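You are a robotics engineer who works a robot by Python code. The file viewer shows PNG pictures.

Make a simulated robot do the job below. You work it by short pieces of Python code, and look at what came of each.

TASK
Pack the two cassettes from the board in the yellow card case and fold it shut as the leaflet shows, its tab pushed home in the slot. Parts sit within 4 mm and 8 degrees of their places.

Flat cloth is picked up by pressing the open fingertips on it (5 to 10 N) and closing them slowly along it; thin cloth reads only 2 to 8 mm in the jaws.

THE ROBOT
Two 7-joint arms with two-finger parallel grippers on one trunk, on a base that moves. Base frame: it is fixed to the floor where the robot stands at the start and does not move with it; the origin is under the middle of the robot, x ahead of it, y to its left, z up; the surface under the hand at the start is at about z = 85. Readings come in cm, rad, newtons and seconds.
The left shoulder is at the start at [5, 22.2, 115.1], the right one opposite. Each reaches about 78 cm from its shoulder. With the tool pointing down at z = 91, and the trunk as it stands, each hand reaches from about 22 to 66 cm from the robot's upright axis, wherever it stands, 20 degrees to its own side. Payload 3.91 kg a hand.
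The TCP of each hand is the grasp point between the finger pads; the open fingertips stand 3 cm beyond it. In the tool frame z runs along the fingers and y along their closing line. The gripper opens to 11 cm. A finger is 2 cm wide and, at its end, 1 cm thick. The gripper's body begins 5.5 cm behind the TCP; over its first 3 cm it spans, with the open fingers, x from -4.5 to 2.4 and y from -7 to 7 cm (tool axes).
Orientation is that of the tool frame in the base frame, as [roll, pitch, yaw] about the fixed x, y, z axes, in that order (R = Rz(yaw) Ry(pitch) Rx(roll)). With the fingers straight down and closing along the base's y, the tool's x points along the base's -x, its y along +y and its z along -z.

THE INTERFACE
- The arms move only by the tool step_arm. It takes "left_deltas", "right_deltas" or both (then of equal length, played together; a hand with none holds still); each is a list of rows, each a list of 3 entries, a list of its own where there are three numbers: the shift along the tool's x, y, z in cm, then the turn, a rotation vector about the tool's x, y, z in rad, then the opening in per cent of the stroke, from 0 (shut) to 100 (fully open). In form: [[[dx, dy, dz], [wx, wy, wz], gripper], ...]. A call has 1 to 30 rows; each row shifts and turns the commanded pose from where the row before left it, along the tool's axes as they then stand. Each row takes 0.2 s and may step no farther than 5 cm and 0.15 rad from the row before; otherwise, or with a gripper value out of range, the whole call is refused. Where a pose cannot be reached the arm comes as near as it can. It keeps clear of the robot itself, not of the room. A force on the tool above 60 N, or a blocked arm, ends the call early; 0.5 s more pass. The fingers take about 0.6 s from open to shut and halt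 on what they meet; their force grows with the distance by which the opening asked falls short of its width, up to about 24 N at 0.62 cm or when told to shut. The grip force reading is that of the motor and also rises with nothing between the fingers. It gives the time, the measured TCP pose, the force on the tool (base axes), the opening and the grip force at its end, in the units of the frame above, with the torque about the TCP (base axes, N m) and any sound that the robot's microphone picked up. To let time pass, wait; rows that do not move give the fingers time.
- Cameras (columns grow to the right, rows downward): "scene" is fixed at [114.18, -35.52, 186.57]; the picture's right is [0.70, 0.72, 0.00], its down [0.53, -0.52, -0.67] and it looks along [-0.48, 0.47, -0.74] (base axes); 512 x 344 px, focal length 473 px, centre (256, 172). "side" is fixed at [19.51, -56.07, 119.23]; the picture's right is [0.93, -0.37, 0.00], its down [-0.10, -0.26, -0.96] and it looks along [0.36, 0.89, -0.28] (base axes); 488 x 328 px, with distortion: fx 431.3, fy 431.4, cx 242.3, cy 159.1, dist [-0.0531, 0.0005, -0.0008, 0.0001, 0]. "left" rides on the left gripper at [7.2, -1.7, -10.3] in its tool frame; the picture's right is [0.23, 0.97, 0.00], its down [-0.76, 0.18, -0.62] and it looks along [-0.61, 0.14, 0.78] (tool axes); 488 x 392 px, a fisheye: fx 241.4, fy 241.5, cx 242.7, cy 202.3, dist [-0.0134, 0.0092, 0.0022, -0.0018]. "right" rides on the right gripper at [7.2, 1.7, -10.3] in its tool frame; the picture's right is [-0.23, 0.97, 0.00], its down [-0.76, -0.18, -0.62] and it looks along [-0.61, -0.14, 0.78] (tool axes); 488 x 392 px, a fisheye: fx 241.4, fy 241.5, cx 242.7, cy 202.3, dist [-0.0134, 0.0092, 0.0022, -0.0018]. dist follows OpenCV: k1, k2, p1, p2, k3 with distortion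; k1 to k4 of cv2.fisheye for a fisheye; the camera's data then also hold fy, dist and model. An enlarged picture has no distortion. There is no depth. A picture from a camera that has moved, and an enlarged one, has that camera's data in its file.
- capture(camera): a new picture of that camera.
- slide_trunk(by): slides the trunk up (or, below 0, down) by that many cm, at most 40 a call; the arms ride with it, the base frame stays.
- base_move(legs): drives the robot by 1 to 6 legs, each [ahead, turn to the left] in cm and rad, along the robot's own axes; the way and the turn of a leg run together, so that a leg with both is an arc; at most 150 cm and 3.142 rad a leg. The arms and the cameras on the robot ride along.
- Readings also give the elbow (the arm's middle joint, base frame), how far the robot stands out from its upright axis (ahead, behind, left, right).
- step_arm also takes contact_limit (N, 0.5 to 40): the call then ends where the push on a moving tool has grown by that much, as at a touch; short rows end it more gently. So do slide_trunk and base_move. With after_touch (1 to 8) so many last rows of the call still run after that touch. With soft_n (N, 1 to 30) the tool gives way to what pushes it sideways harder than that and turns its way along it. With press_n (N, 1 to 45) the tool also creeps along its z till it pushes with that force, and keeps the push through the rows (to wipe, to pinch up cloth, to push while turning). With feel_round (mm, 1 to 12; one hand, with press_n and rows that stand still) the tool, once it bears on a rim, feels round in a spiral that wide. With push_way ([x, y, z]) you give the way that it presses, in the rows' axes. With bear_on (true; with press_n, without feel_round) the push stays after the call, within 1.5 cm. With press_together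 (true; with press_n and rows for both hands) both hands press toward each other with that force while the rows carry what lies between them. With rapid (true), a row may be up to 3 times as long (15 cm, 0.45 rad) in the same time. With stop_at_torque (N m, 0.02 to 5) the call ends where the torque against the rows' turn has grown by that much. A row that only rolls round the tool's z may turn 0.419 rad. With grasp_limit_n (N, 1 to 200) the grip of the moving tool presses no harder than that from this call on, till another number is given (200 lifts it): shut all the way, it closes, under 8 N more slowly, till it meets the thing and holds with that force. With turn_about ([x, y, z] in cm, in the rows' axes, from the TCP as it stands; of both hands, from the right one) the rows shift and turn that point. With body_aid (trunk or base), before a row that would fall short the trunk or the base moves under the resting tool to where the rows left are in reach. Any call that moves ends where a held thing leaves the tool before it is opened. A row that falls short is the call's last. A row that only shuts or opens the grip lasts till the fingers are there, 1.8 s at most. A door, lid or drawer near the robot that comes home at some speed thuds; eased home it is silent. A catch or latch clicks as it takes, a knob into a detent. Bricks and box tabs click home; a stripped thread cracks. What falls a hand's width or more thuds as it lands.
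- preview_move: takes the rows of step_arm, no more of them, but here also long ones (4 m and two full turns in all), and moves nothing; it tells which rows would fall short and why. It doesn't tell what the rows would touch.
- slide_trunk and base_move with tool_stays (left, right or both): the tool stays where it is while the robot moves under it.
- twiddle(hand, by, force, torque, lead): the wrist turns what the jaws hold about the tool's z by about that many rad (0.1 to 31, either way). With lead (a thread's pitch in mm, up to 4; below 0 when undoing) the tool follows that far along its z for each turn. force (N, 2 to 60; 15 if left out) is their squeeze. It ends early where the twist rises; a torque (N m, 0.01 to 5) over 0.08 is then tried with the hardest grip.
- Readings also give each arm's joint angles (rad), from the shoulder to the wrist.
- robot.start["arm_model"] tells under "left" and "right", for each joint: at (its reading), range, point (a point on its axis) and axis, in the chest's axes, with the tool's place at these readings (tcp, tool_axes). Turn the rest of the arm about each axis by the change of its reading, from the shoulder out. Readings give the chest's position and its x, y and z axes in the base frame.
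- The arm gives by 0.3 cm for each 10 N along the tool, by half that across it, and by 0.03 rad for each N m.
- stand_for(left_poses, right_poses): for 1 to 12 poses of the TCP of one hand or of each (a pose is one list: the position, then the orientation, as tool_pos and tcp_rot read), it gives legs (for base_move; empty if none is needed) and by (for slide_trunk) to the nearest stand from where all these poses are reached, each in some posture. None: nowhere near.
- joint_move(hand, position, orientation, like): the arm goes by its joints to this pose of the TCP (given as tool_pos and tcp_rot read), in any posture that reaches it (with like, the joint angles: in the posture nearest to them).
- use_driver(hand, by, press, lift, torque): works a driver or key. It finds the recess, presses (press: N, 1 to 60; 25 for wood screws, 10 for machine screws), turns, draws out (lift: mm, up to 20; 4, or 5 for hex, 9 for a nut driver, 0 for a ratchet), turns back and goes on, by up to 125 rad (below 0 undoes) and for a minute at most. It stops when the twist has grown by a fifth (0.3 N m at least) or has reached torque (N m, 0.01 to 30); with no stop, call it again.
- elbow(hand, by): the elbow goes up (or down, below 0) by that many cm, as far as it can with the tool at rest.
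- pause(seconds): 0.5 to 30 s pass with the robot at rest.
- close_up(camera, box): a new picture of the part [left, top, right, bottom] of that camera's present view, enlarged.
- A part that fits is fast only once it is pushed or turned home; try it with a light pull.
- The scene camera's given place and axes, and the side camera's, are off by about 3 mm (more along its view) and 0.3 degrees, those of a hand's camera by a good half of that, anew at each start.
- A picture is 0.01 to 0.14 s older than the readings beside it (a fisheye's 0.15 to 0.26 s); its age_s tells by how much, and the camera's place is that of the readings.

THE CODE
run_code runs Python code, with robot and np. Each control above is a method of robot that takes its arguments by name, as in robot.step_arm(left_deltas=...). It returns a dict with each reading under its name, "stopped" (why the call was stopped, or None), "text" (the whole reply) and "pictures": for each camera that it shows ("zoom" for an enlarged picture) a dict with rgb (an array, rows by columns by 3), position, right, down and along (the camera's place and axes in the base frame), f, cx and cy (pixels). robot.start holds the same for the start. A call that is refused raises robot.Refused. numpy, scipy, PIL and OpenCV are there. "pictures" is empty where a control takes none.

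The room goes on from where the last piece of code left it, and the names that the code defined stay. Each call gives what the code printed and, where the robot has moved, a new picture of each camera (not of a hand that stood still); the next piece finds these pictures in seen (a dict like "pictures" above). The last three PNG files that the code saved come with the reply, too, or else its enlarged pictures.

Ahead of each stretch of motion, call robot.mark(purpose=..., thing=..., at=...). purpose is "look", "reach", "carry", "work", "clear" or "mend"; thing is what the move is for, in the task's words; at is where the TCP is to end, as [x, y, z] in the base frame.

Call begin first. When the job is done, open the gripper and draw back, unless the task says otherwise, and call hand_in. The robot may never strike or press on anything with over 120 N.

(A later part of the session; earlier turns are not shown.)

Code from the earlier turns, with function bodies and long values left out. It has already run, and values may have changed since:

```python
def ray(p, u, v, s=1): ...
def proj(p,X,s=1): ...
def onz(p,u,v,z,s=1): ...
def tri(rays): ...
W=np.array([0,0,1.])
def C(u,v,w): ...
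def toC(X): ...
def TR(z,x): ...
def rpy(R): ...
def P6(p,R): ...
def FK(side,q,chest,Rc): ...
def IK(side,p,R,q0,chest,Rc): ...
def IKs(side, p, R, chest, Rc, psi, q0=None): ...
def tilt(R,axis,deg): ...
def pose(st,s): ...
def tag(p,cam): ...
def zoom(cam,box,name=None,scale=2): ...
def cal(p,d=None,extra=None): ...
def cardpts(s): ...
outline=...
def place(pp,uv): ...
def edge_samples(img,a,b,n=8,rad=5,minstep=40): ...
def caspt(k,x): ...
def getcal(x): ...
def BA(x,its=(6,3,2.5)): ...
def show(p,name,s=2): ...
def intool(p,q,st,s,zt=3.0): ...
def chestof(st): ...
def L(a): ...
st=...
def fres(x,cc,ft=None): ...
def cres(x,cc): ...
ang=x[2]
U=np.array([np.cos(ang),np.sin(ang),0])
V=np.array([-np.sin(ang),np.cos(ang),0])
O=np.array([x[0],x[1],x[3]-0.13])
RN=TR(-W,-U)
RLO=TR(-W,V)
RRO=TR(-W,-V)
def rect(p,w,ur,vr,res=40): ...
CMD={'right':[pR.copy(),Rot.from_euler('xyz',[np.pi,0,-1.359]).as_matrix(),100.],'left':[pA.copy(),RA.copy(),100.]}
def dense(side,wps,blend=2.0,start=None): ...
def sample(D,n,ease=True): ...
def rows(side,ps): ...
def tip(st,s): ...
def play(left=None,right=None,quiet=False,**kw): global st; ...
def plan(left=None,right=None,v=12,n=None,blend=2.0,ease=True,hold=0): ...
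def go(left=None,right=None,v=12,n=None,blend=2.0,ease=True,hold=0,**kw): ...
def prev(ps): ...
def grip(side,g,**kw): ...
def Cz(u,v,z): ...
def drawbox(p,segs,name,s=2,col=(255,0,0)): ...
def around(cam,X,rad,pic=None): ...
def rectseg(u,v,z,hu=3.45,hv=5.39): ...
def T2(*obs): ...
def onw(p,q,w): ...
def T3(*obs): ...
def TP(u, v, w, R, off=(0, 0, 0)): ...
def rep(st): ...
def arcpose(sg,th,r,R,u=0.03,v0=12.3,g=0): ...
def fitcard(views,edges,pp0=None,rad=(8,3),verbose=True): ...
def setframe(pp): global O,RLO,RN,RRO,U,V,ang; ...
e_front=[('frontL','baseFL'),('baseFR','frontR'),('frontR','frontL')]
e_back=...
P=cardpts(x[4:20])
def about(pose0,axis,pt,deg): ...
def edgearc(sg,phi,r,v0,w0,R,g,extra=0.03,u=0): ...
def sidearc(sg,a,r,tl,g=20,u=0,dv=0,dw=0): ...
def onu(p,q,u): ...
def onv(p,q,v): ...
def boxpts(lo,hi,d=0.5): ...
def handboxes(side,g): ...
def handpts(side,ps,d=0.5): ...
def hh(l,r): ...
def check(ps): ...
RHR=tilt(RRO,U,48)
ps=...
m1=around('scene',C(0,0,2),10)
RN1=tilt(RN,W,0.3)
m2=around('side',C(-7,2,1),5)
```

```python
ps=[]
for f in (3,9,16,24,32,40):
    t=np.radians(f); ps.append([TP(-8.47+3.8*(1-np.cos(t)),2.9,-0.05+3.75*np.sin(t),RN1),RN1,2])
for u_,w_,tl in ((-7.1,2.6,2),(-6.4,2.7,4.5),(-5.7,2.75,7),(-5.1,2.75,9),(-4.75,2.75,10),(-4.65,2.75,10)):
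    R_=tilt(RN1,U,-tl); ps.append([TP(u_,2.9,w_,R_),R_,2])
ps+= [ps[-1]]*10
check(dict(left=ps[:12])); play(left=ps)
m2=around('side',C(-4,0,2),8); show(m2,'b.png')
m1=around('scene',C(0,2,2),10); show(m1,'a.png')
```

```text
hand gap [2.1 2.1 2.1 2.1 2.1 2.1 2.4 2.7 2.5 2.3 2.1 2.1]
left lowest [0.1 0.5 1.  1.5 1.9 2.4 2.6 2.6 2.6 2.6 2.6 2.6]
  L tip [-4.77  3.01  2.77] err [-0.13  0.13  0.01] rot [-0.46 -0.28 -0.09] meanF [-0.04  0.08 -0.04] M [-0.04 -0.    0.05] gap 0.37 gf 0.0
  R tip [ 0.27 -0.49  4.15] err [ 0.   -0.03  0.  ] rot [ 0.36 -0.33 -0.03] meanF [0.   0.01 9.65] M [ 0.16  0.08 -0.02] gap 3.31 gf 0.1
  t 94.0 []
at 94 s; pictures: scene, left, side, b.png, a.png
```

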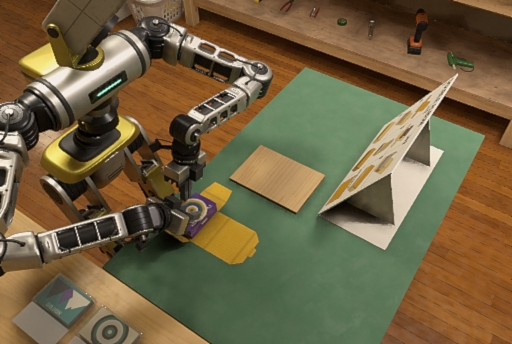

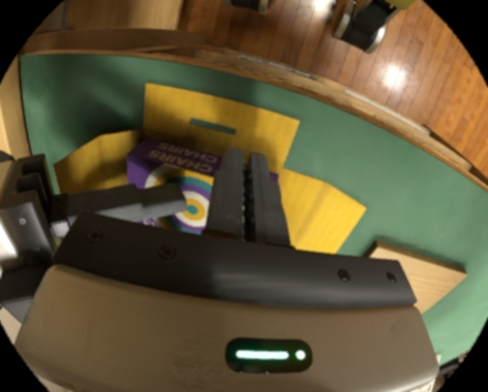

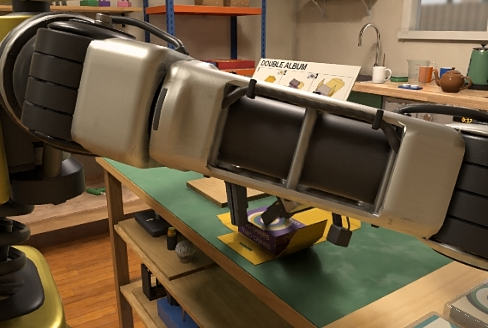

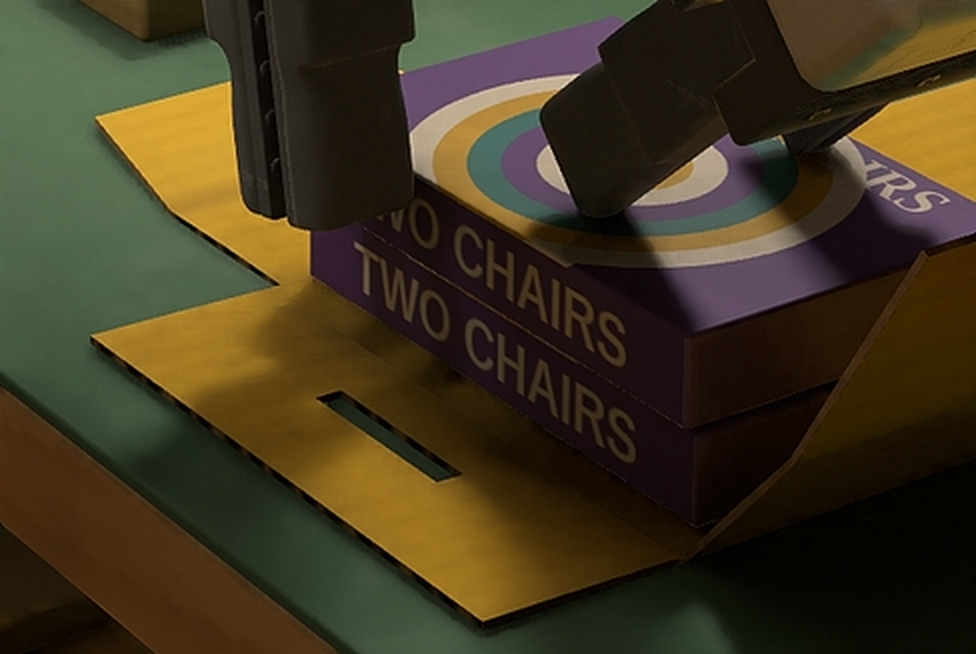

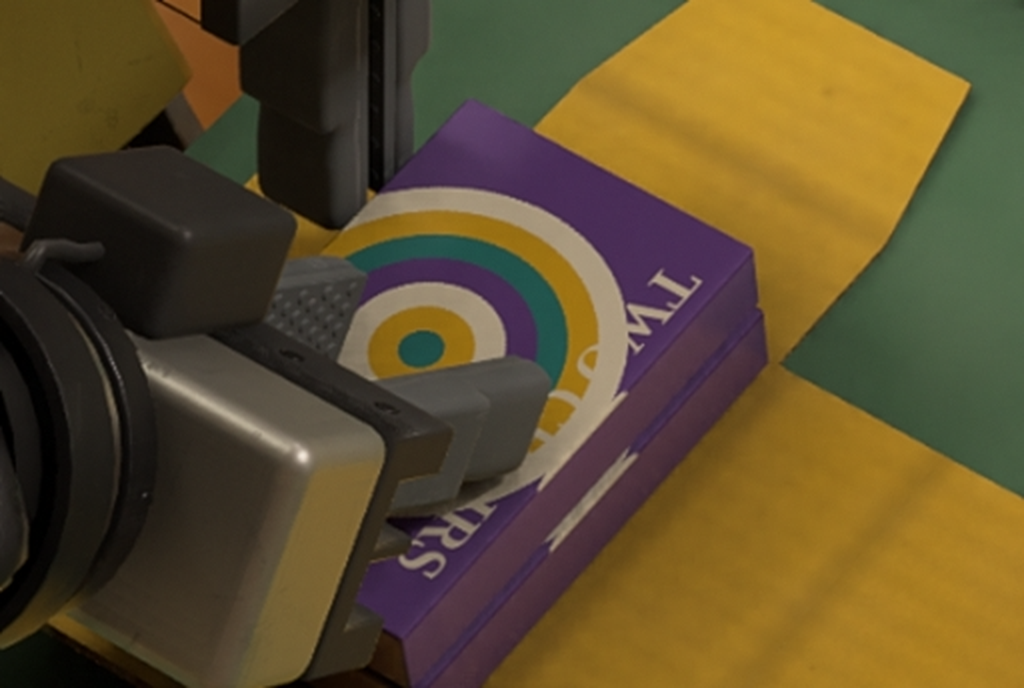

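```python
pp=fitcard([around('scene',C(10,0,0),14),around('scene',C(12,0,0),10),around('side',C(10,0,0),10)],e_back)
setframe(pp)
cardseg=[[C(*P[k],0.13) for k in outline+outline[:1]],[C(*P[k],0.13) for k in('slot1','slot2','slot4','slot3','slot1')]]
m2=around('side',C(-6.5,-2,0),4.5); drawbox(m2,cardseg,'b.png')
m3=around('left',C(-6,0,0),8); drawbox(m3,cardseg,'c.png')
m1=around('scene',C(3,4,0),14); drawbox(m1,cardseg,'a.png')
```

```text
card shift [-0.03 -0.05] turn -0.10974482917598885 med res 0.20049994185520748 131
at 94 s; pictures: b.png, c.png, a.png
```

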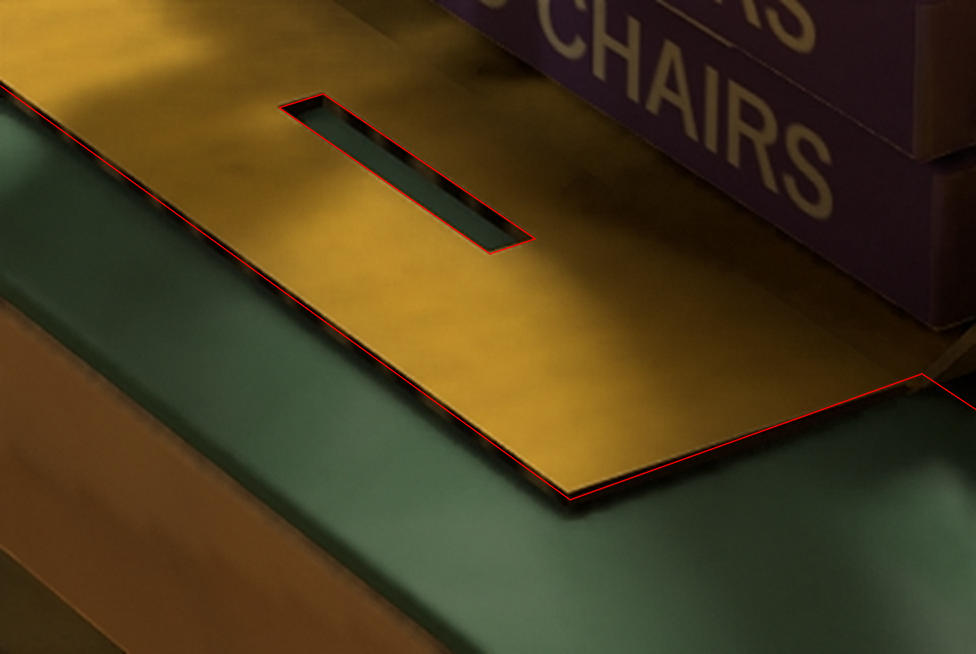

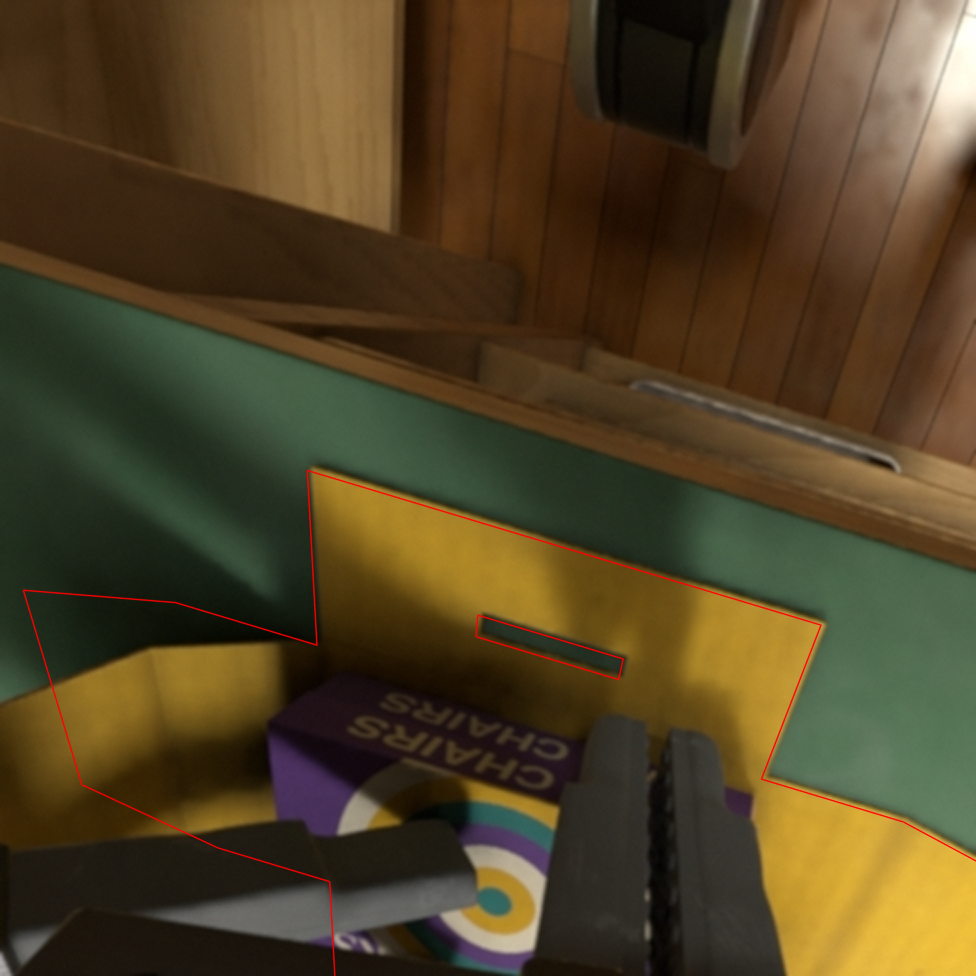

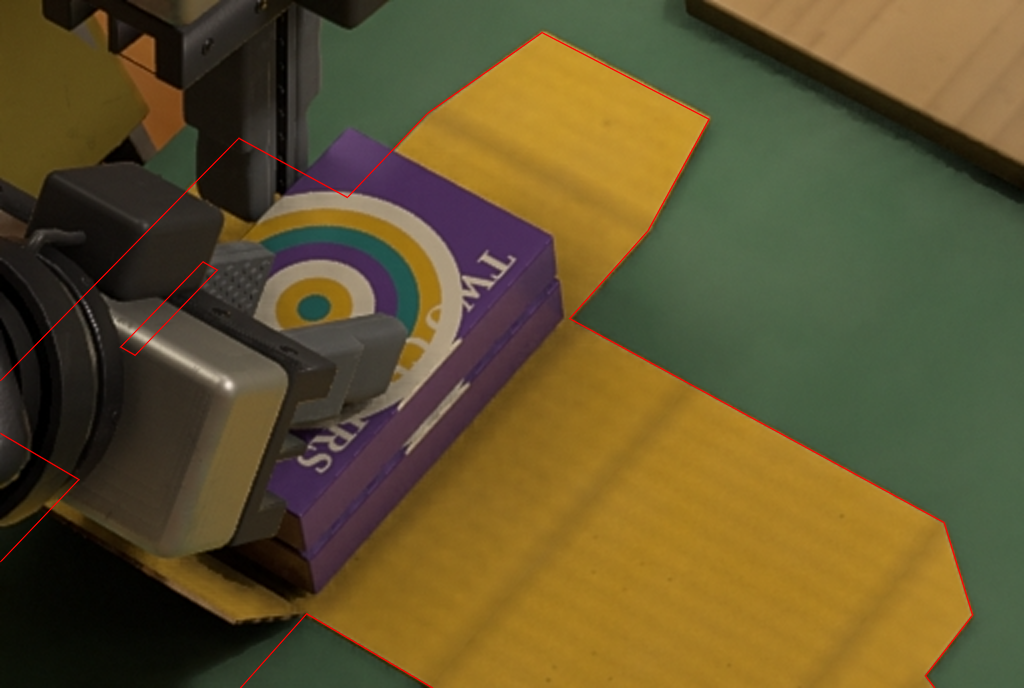

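```python
RN1=tilt(tilt(RN,W,0.3),V,0.7)
robot.mark(purpose="mend",thing="front wall of the card case",at=L(TP(-8.7,2.9,0,RN)))
go(left=[(TP(-8.85,2.9,1.8,RN1),RN1,2),(TP(-8.8,2.9,0.2,RN1),RN1,2)],v=5,blend=1.2)
go(left=[(TP(-8.68,2.9,-0.17,RN1),RN1,2)],n=2,hold=2)
go(left=[(TP(-8.47,2.9,-0.15,RN1),RN1,2)],n=1,hold=3)
m2=around('side',C(-7,2,1),5); show(m2,'b.png')
```

```text
L tip [-8.95  2.94  0.29] err [-0.16  0.06  0.09] rot [-0.27 -0.3  -0.09] F [ 0.06 -1.14  0.1 ] M [-0.01 -0.03  0.  ] gap 0.37 gf 0.0
  R tip [ 0.3  -0.43  4.15] err [ 0.01 -0.02  0.  ] rot [ 0.36 -0.33 -0.03] F [-0.14 -0.17  9.4 ] M [0.12 0.08 0.  ] gap 3.31 gf 0.0
  t 95.9 []
  L tip [-8.87  3.02 -0.12] err [-0.21  0.13  0.05] rot [-0.21 -0.3  -0.09] meanF [-2.19  1.47  4.21] M [0.09 0.03 0.04] gap 0.36 gf 0.8
  R tip [ 0.27 -0.44  4.15] err [-0.02 -0.03  0.  ] rot [ 0.36 -0.36  0.04] meanF [ 0.21 -0.2   9.37] M [ 0.16  0.1  -0.01] gap 3.31 gf 0.0
  t 96.8 []
  L tip [-8.9   2.87  0.06] err [-0.43 -0.02  0.21] rot [-0.32 -0.01 -0.09] meanF [-3.35  0.21  2.24] M [0.01 0.08 0.01] gap 0.35 gf 0.4
  R tip [ 0.27 -0.45  4.15] err [-0.02 -0.04  0.  ] rot [ 0.36 -0.33 -0.03] meanF [-0.11  0.4   9.33] M [0.14 0.07 0.03] gap 3.31 gf 0.1
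  t 97.7 []
at 98 s; pictures: scene, left, side, b.png
```

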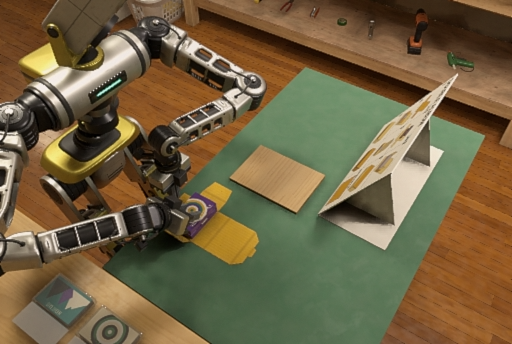

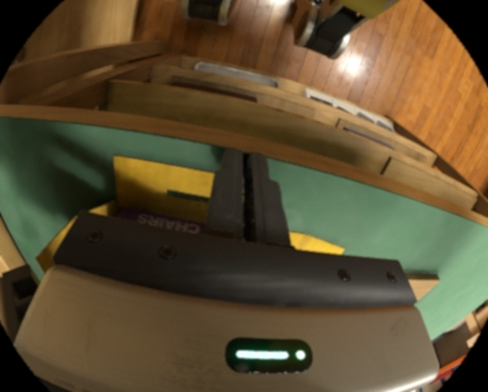

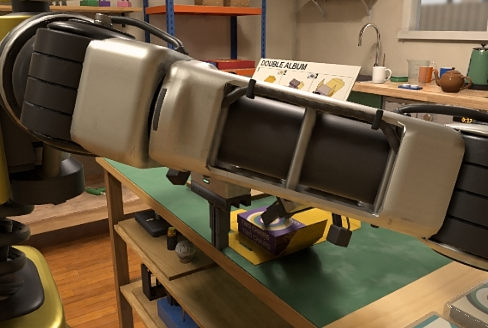

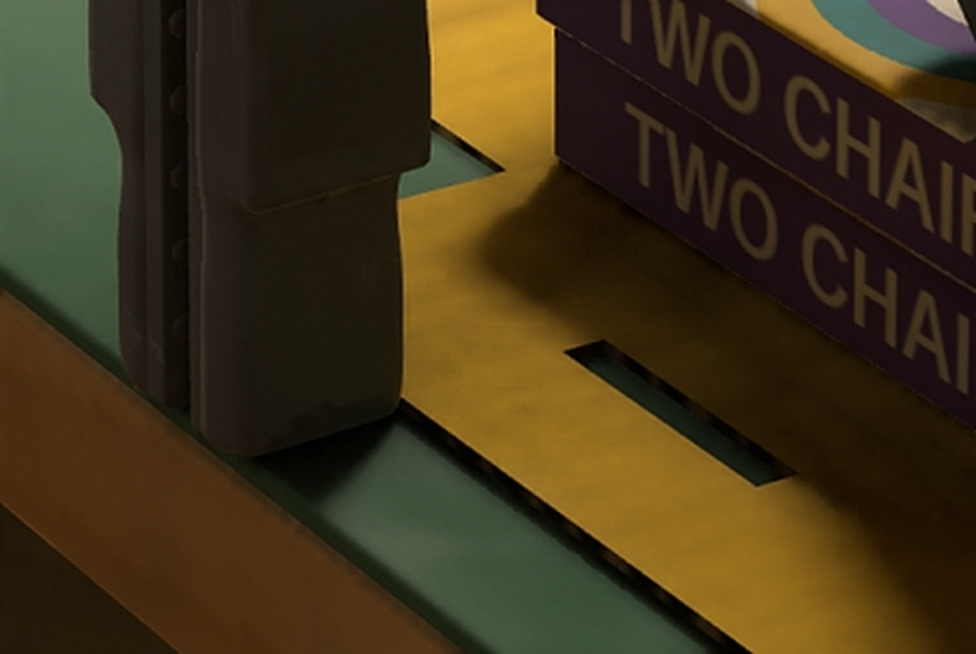

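```python
def fa(f,extra=0.08):
    t=np.radians(f); return [TP(-8.47+extra+3.8*(1-np.cos(t)),2.9,-0.05+3.75*np.sin(t),RN1),RN1,2]
play(left=[fa(-1),fa(4,0.1),fa(11,0.12),fa(19,0.14),fa(26,0.15),fa(26,0.15),fa(26,0.15)])
m2=around('side',C(-6,1,1),6); show(m2,'b.png')
```

```text
L tip [-8.09  3.08  1.6 ] err [-0.17  0.2   0.01] rot [-0.27 -0.24 -0.09] meanF [-0.36  0.64  0.1 ] M [-0.06 -0.02  0.01] gap 0.32 gf 0.1
  R tip [ 0.29 -0.43  4.15] err [ 0.01 -0.02  0.  ] rot [ 0.36 -0.33  0.08] meanF [ 0.25 -0.33  9.32] M [0.16 0.08 0.01] gap 3.32 gf 0.1
  t 99.2 []
at 99 s; pictures: scene, left, side, b.png
```

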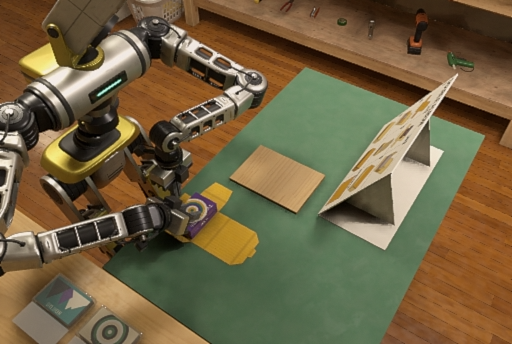

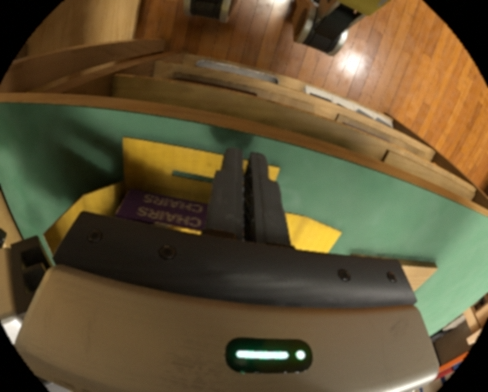

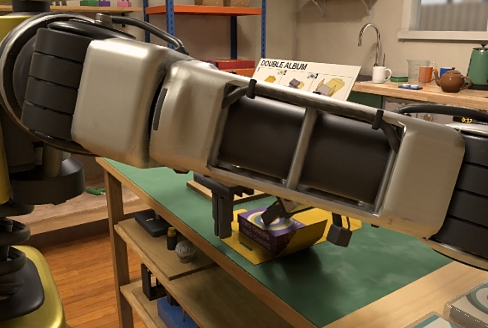

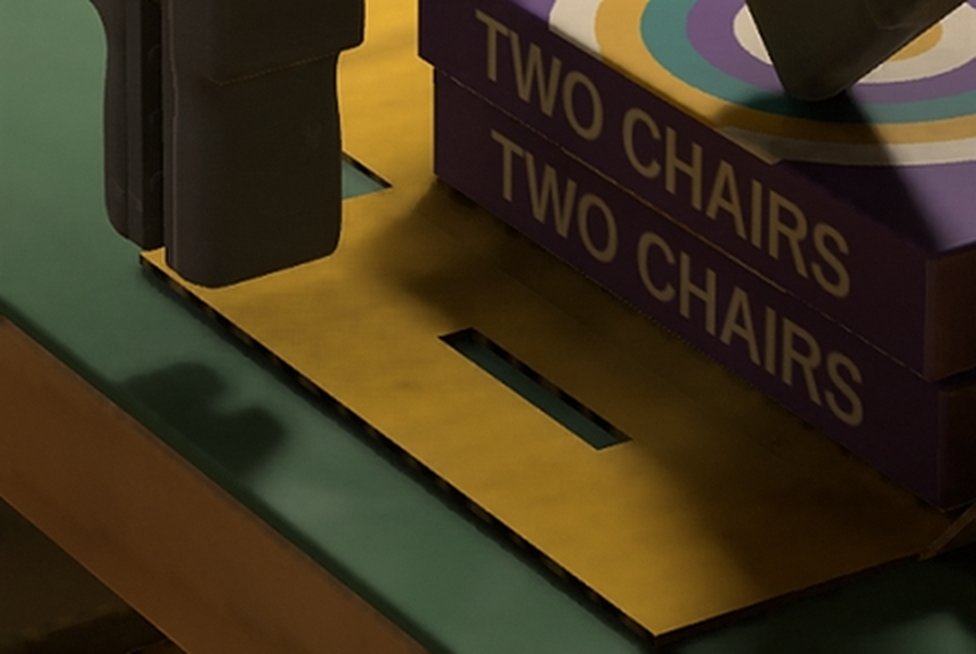

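```python
print('table edge',onw(m3,(0,265),0),onw(m3,(500,423),0),onw(m3,(975,572),0),onw(m2,(0,315),0),onw(m2,(440,652),0))
RS=tilt(RN,V,-18)
LO=(1,0,0); LE=(-1,0,0)
test=plan(left=[(TP(-5.6,0.5,0.6,RS,LO),RS,2),(TP(-8.5,0.5,0,RS,LO),RS,2),(TP(-11,2.5,0.5,RS,LE),RS,2),(TP(-10.2,2.9,-1.2,RS,LE),RS,2),(TP(-6.8,2.9,2.5,RS,LE),RS,2)],n=16,blend=0.1)
check(test); prev(test)
for v_ in (0.0,0.4):
  for tl in (0,10):
    R_=tilt(RS,U,-tl); print(v_,tl,hh([TP(-5.6,v_,0,R_,LO),R_,2],[CMD['right'][0]+0.8*W-1.0*V,CMD['right'][1],30]))
```

```text
table edge [ -9.7  -11.98   0.  ] [-9.57 -1.66  0.  ] [-9.47  8.21  0.  ] [-9.71  5.62  0.  ] [-9.7  -4.27  0.  ]
hand gap [1.9 1.5 1.1 0.6 0.1 0.7 2.3 4.  5.7 7.3 7.2 6.2 5.1 4.2 3.6 3.3]
left lowest [ 1.5  1.4  1.2  1.   0.7  0.4  0.1 -0.  -0.1 -0.2 -1.6 -0.8  0.1  0.9  1.5  1.9]
preview: every row is in reach
0.0 0 0.4919685456575305
0.0 10 2.170558872200617
0.4 0 0.7091491265219939
0.4 10 2.2946686158989538
at 99 s; pictures: scene, side
```

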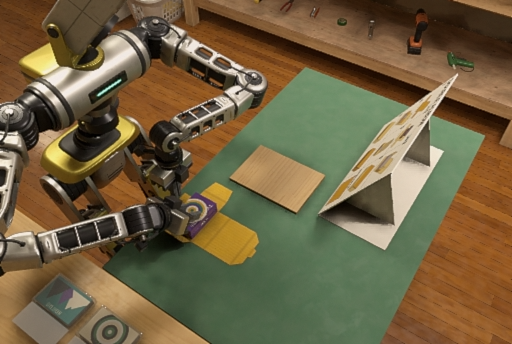

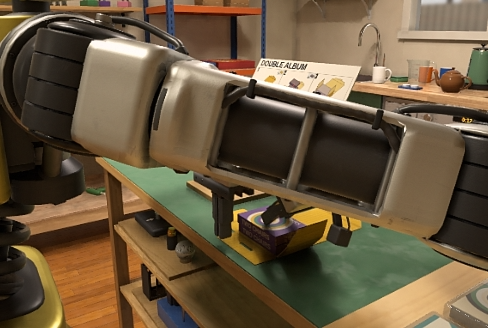

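```python
CMD['right'][0]=pose(st,'right')[0]-0.35*W
robot.mark(purpose="mend",thing="card case (draw it to the table's edge by its slot)",at=L(TP(-8.2,0.1,0,RS,LO)))
ps=plan(left=[(TP(-5.45,0.0,1.3,RS,LO),RS,2),(TP(-5.45,0.0,0.3,RS,LO),RS,2)],
        right=[(TP(0.25,-1.6,4.5,RHR,LO),RHR,30),(TP(-0.5,-3.9,5.8,RHR,LO),RHR,30)],n=9,blend=0.7,hold=1)
check(ps); prev(ps); play(**ps)
m2=around('side',C(-5.5,0,0.5),4); drawbox(m2,cardseg+[[C(-5.62,-1.15,0.3),C(-5.62,1.15,0.3)]],'b.png')
m3=around('left',C(-5.5,0,0.5),4); show(m3,'c.png')
```

```text
hand gap [2.  1.8 1.6 1.5 1.5 1.5 1.4 1.2 1.2 1.2]
left lowest [1.6 1.5 1.5 1.4 1.4 1.3 1.2 0.7 0.3 0.3]
right lowest [3.3 3.6 4.1 4.6 5.  5.2 5.5 5.7 5.8 5.8]
preview: every row is in reach
  L tip [-4.66  0.14  0.69] err [-0.16  0.15  0.09] rot [-0.3   0.12 -0.01] F [-0.5 -0.4 -0.4] M [-0.01  0.    0.02] gap 0.32 gf 0.0
  R tip [-0.57 -3.34  6.37] err [-0.07 -0.1  -0.17] rot [-0.04 -0.14  0.13] F [-0.23  0.36 -0.3 ] M [-0.01 -0.03 -0.02] gap 3.32 gf 0.1
  t 101.4 []
at 101 s; pictures: scene, right, left, side, b.png, c.png
```

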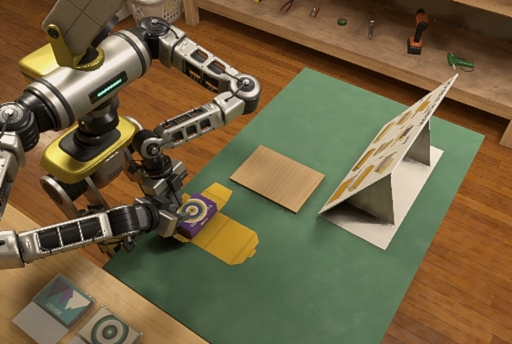

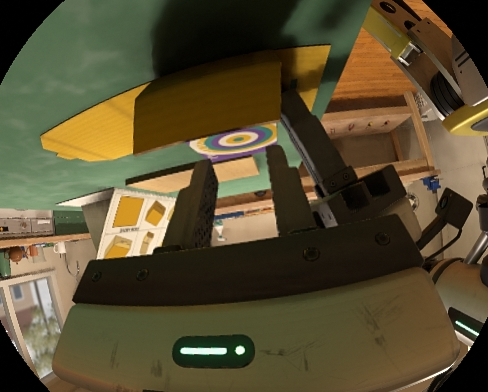

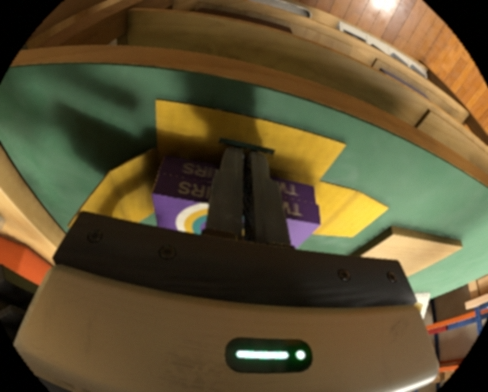

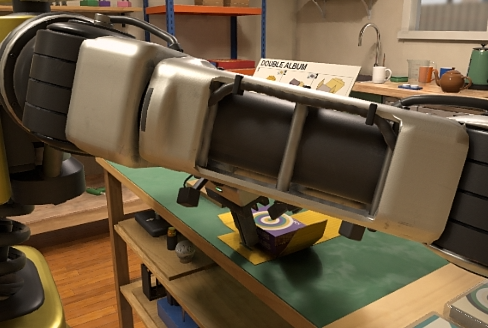

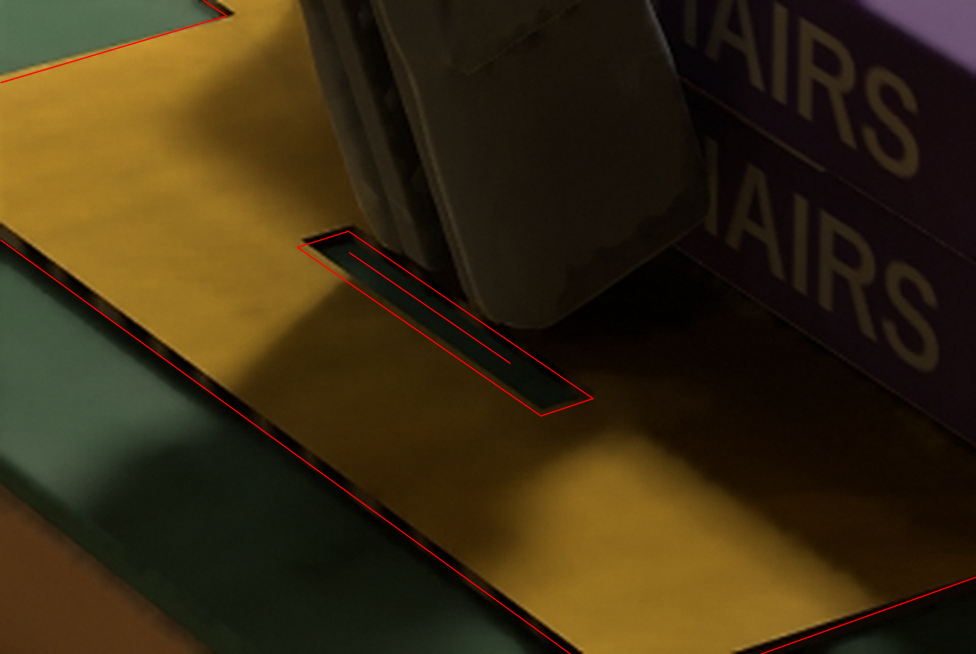

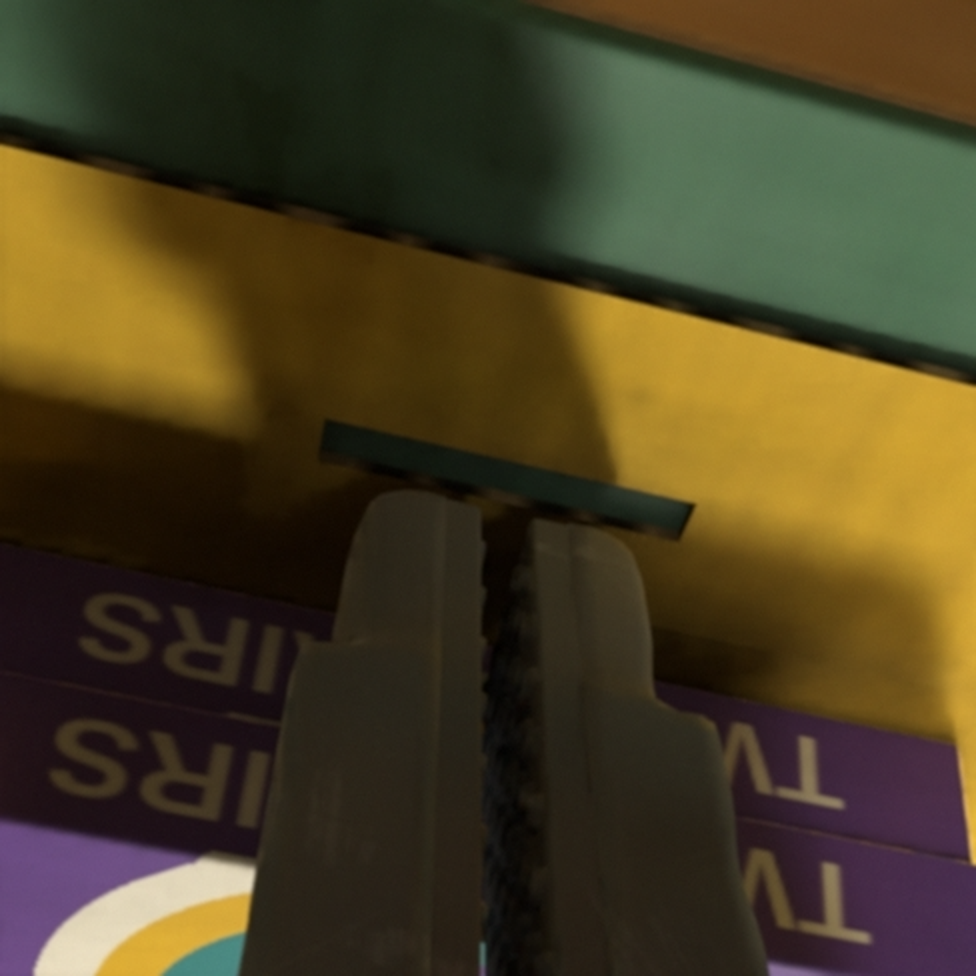

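```python
go(left=[(TP(-5.58,0.0,-0.04,RS,LO),RS,2)],n=2,hold=1)
go(left=[(TP(-8.4,0.0,-0.04,RS,LO),RS,2)],right=[(TP(-2.4,-3.9,5.8,RHR,LO),RHR,30)],n=7,hold=1)
m2=around('side',C(-6,0,1),10); show(m2,'b.png')
m1=around('scene',C(5,0,0),16); show(m1,'a.png')
m3=around('left',C(-9,0,0.5),6); show(m3,'c.png')
```

```text
L tip [-4.83  0.1   0.34] err [-0.19  0.11  0.08] rot [-0.2   0.12  0.03] F [0.04 0.2  0.2 ] M [ 0.    0.   -0.01] gap 0.32 gf 0.4
  R tip [-0.58 -3.33  6.38] err [-0.08 -0.1  -0.16] rot [-0.04 -0.06  0.21] F [-0.29  0.06 -1.  ] M [ 0.01 -0.02 -0.04] gap 3.32 gf 0.0
  t 102.1 []
  L tip [-7.68 -0.07  0.36] err [-0.22 -0.06  0.1 ] rot [-0.2   0.12 -0.09] F [ 1.81  0.32 -0.2 ] M [-0.02 -0.01 -0.01] gap 0.32 gf 0.1
  R tip [-2.55 -3.41  6.41] err [-0.15 -0.18 -0.13] rot [-0.04 -0.06  0.21] F [-0.26 -0.25  0.8 ] M [ 0.02 -0.02  0.01] gap 3.32 gf 0.1
  t 104.0 []
at 104 s; pictures: scene, right, left, side, b.png, a.png, c.png
```

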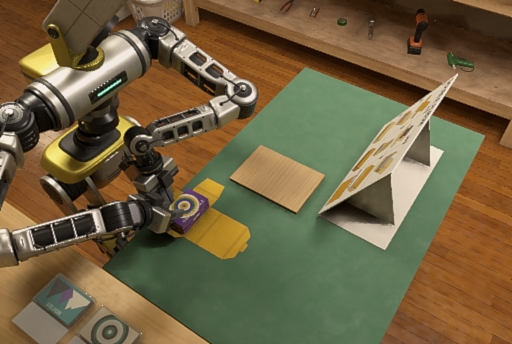

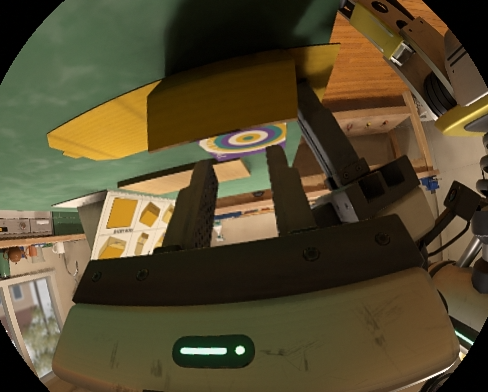

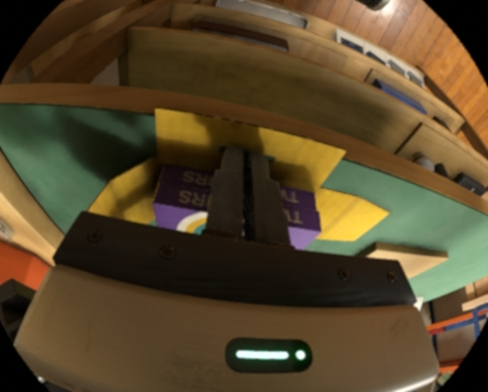

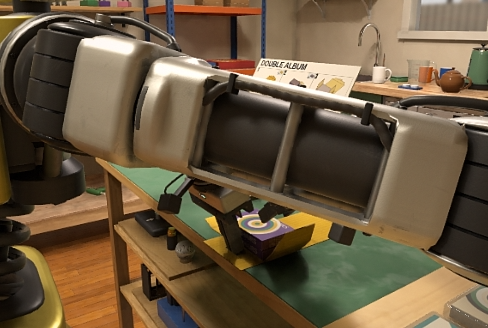

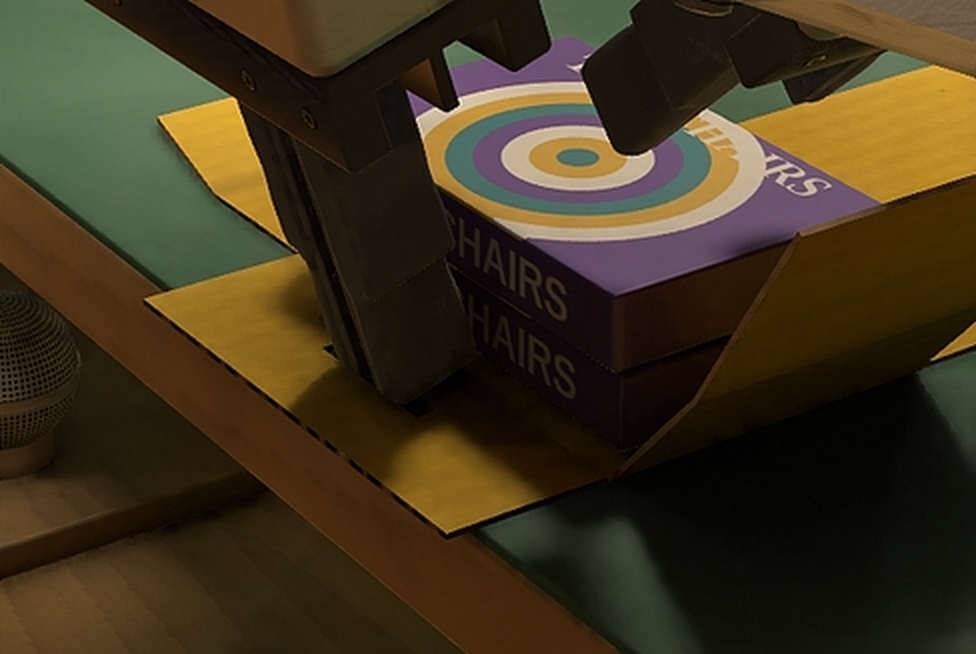

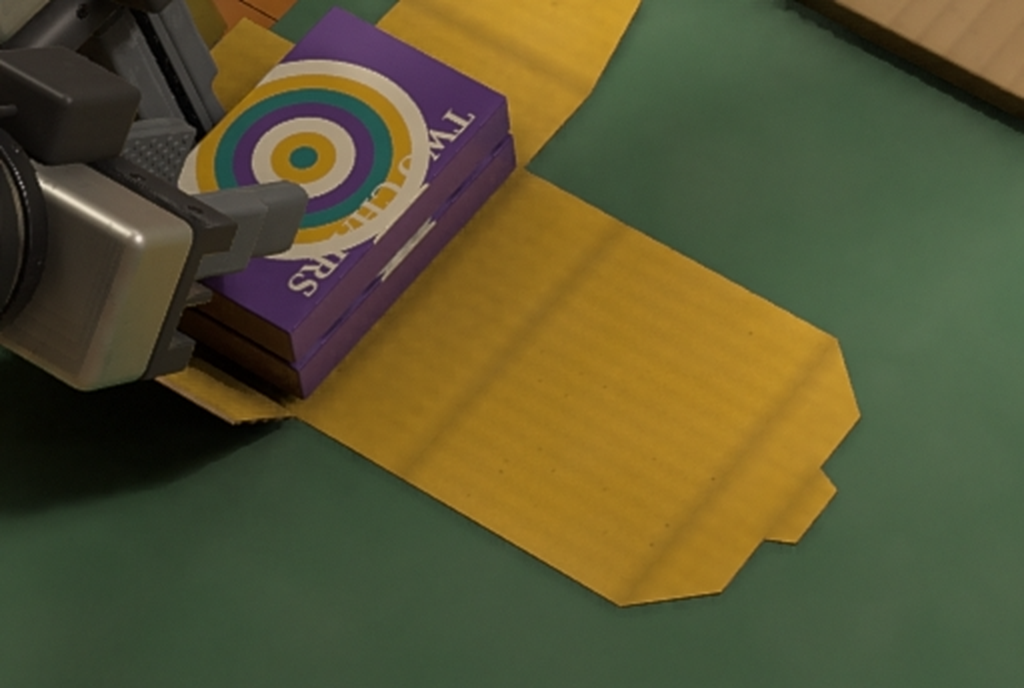

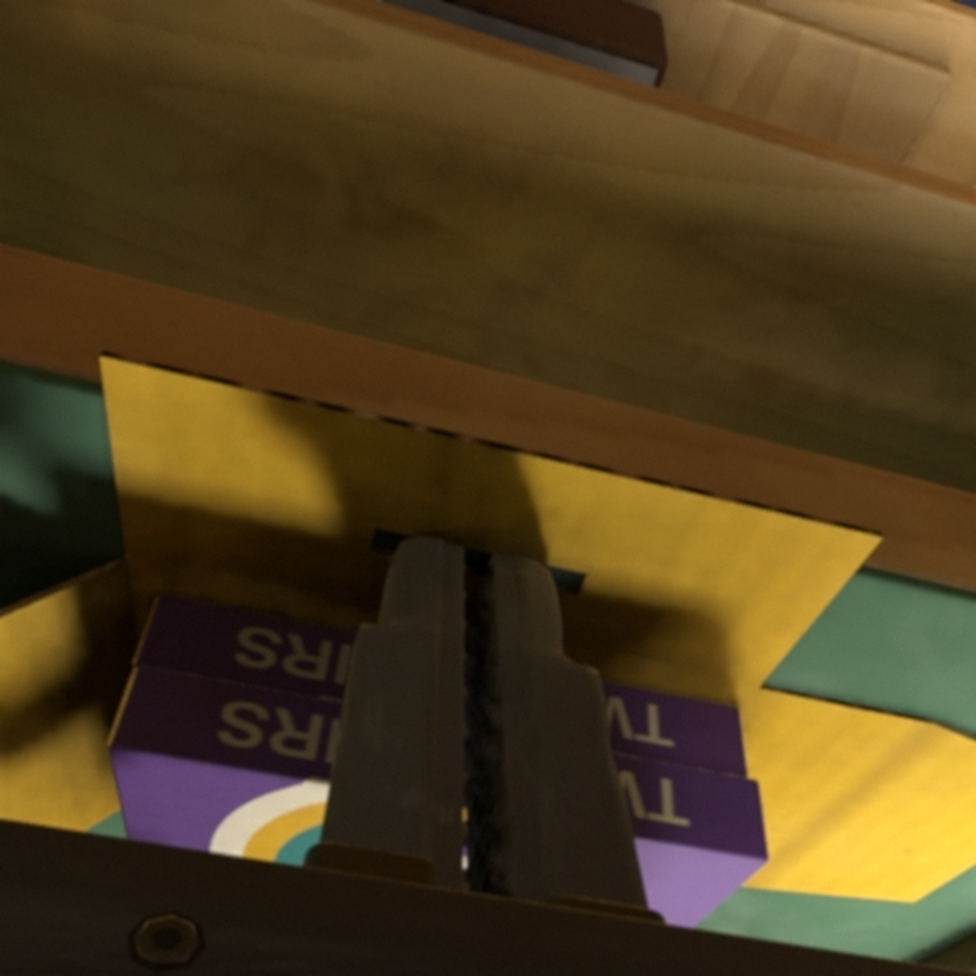

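```python
pp=fitcard([m1,around('side',C(7,0,0),10)],e_back,pp0=[*C(-2.7,-0.1,0)[:2],ang],rad=(10,5,3)); setframe(pp)
cardseg=[[C(*P[k],0.13) for k in outline+outline[:1]]]
print('table edge',onw(m3,(100,378),0),onw(m3,(862,569),0),onw(m2,(165,288),0),onw(m2,(480,537),0),'wall tip',onw(m3,(100,356),0.2),onw(m3,(882,536),0.2))
robot.mark(purpose="mend",thing="front wall of the card case",at=L(TP(-7.4,2.9,-0.9,RS,LE)))
ps=plan(left=[(TP(-5.55,0.1,1.0,RS,LO),RS,2),(TP(-8.2,2.9,1.1,RS,LE),RS,2),(TP(-7.9,2.9,-0.95,RS,LE),RS,2),(TP(-7.4,2.9,-1.0,RS,LE),RS,2)],
        right=[(TP(0.3,-2.8,5.2,RHR,LO),RHR,30),(TP(0.3,-1.5,4.2,RHR,LO),RHR,30),(TP(0.3,-1.5,3.4,RHR,LO),RHR,30)],n=12,blend=0.7,hold=1)
check(ps); prev(ps); play(**ps)
play(right=[list(CMD['right'])]*3,press_n=9,push_way=L(RHR.T@-W),bear_on=True)
m2=around('side',C(-7,2,0),5); show(m2,'b.png')
```

```text
card shift [-2.6   0.04] turn 0.19272750556625395 med res 0.06281673690522488 68
table edge [-7.55 -5.67  0.  ] [-7.23  5.94  0.  ] [-6.95  6.12  0.  ] [-7.15 -5.95  0.  ] wall tip [-8.05 -5.56  0.2 ] [-8.06  5.7   0.2 ]
hand gap [2.1 1.9 2.1 2.6 3.2 3.9 4.6 5.2 5.3 5.3 5.2 4.9 4.9]
left lowest [ 0.2  0.7  0.9  0.9  0.8  0.7  0.6  0.3 -0.5 -1.2 -1.6 -1.6 -1.6]
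right lowest [5.7 5.6 5.5 5.3 5.1 4.9 4.6 4.3 4.  3.8 3.5 3.4 3.4]
preview: every row is in reach
  L tip [-8.46  3.   -1.26] err [-0.11  0.11  0.05] rot [-0.3   0.07 -0.07] F [-1.43  0.01 -0.3 ] M [0.03 0.01 0.  ] gap 0.32 gf 0.0
  R tip [ 0.33 -0.85  4.17] err [ 0.03 -0.03  0.03] rot [ 0.19 -0.14  0.12] F [ 0.48 -0.62  5.1 ] M [0.08 0.06 0.01] gap 3.32 gf 0.1
  t 106.7 []
  L tip [-8.48  2.99 -1.22] err [-0.12  0.1   0.09] rot [-0.3   0.07 -0.07] meanF [-0.26  0.08  0.12] M [0. 0. 0.] gap 0.32 gf 0.2
  R tip [ 0.34 -0.81  4.16] err [ 0.04  0.   -0.  ] rot [ 0.53 -0.21  0.15] meanF [-0.11  0.27  7.69] M [ 0.18  0.05 -0.01] gap 3.32 gf 0.0
  t 107.7 []
at 108 s; pictures: scene, right, left, side, b.png
```

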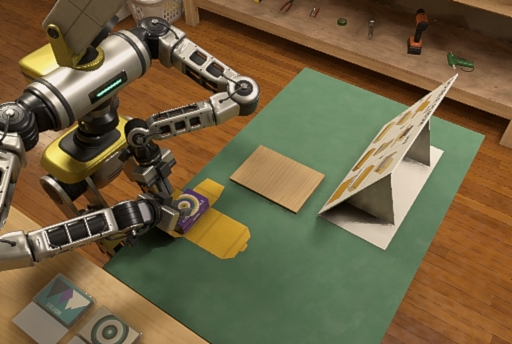

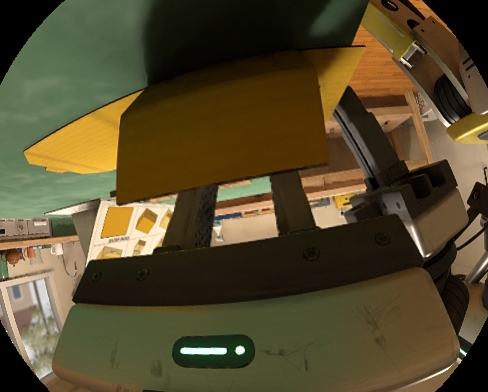

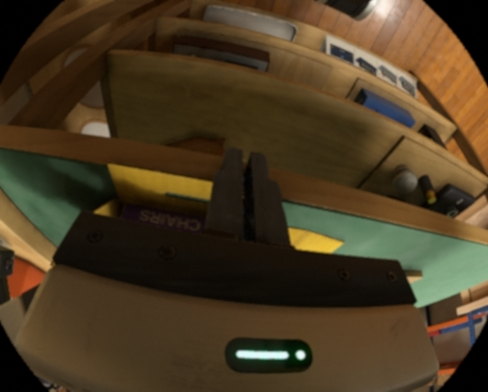

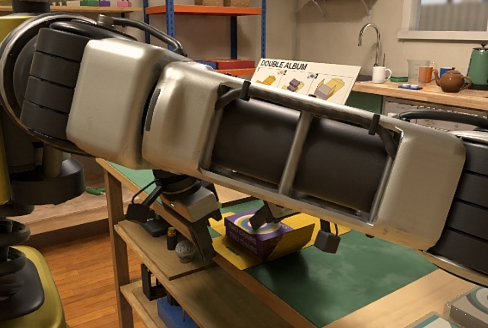

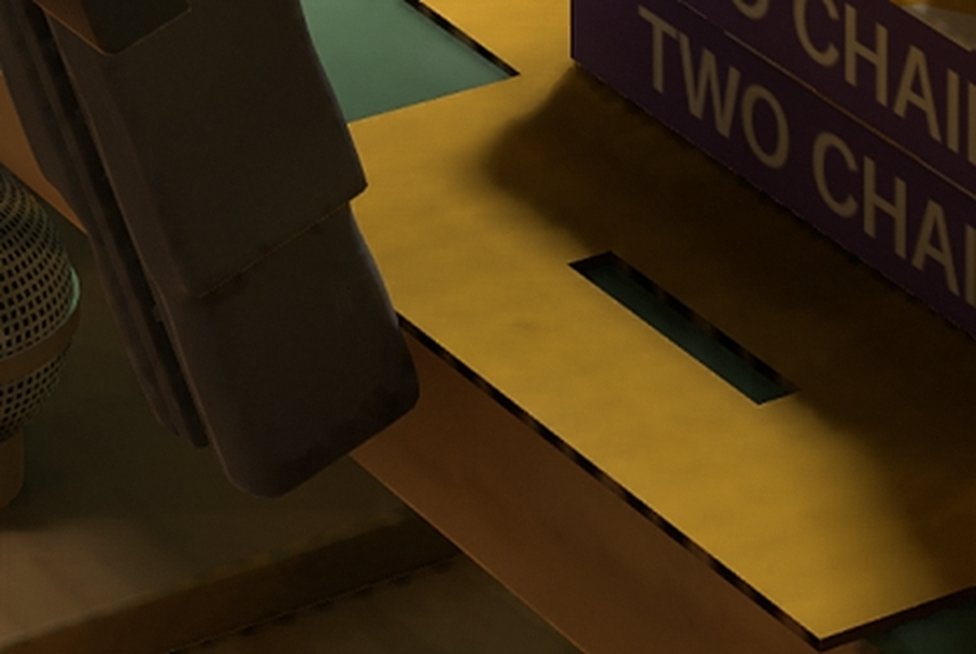

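```python
robot.mark(purpose="work",thing="front wall of the card case",at=L(TP(-3.7,2.9,2.6,RS,LE)))
play(left=[[TP(u_,2.9,w_,RS,LE),RS,2] for u_,w_ in((-7.26,-0.85),(-7.17,-0.35),(-7.0,0.25),(-6.72,0.85),(-6.3,1.45),(-5.6,2.0),(-4.8,2.4),(-4.15,2.55),(-3.8,2.6),(-3.7,2.6))+((-3.7,2.6),)*10])
m2=around('side',C(-4,0,2),8); show(m2,'b.png')
m1=around('scene',C(0,2,2),10); show(m1,'a.png')
```

```text
L tip [-4.7   3.02  2.31] err [-0.04  0.13  0.02] rot [-0.3   0.07 -0.01] meanF [-2.46 -0.19  0.29] M [ 0.    0.02 -0.05] gap 0.32 gf 0.1
  R tip [ 0.35 -0.81  4.16] err [0.01 0.01 0.  ] rot [ 0.53 -0.21  0.15] meanF [0.3  0.17 8.5 ] M [ 0.16  0.02 -0.01] gap 3.31 gf 0.1
  t 111.7 []
at 112 s; pictures: scene, left, side, b.png, a.png
```

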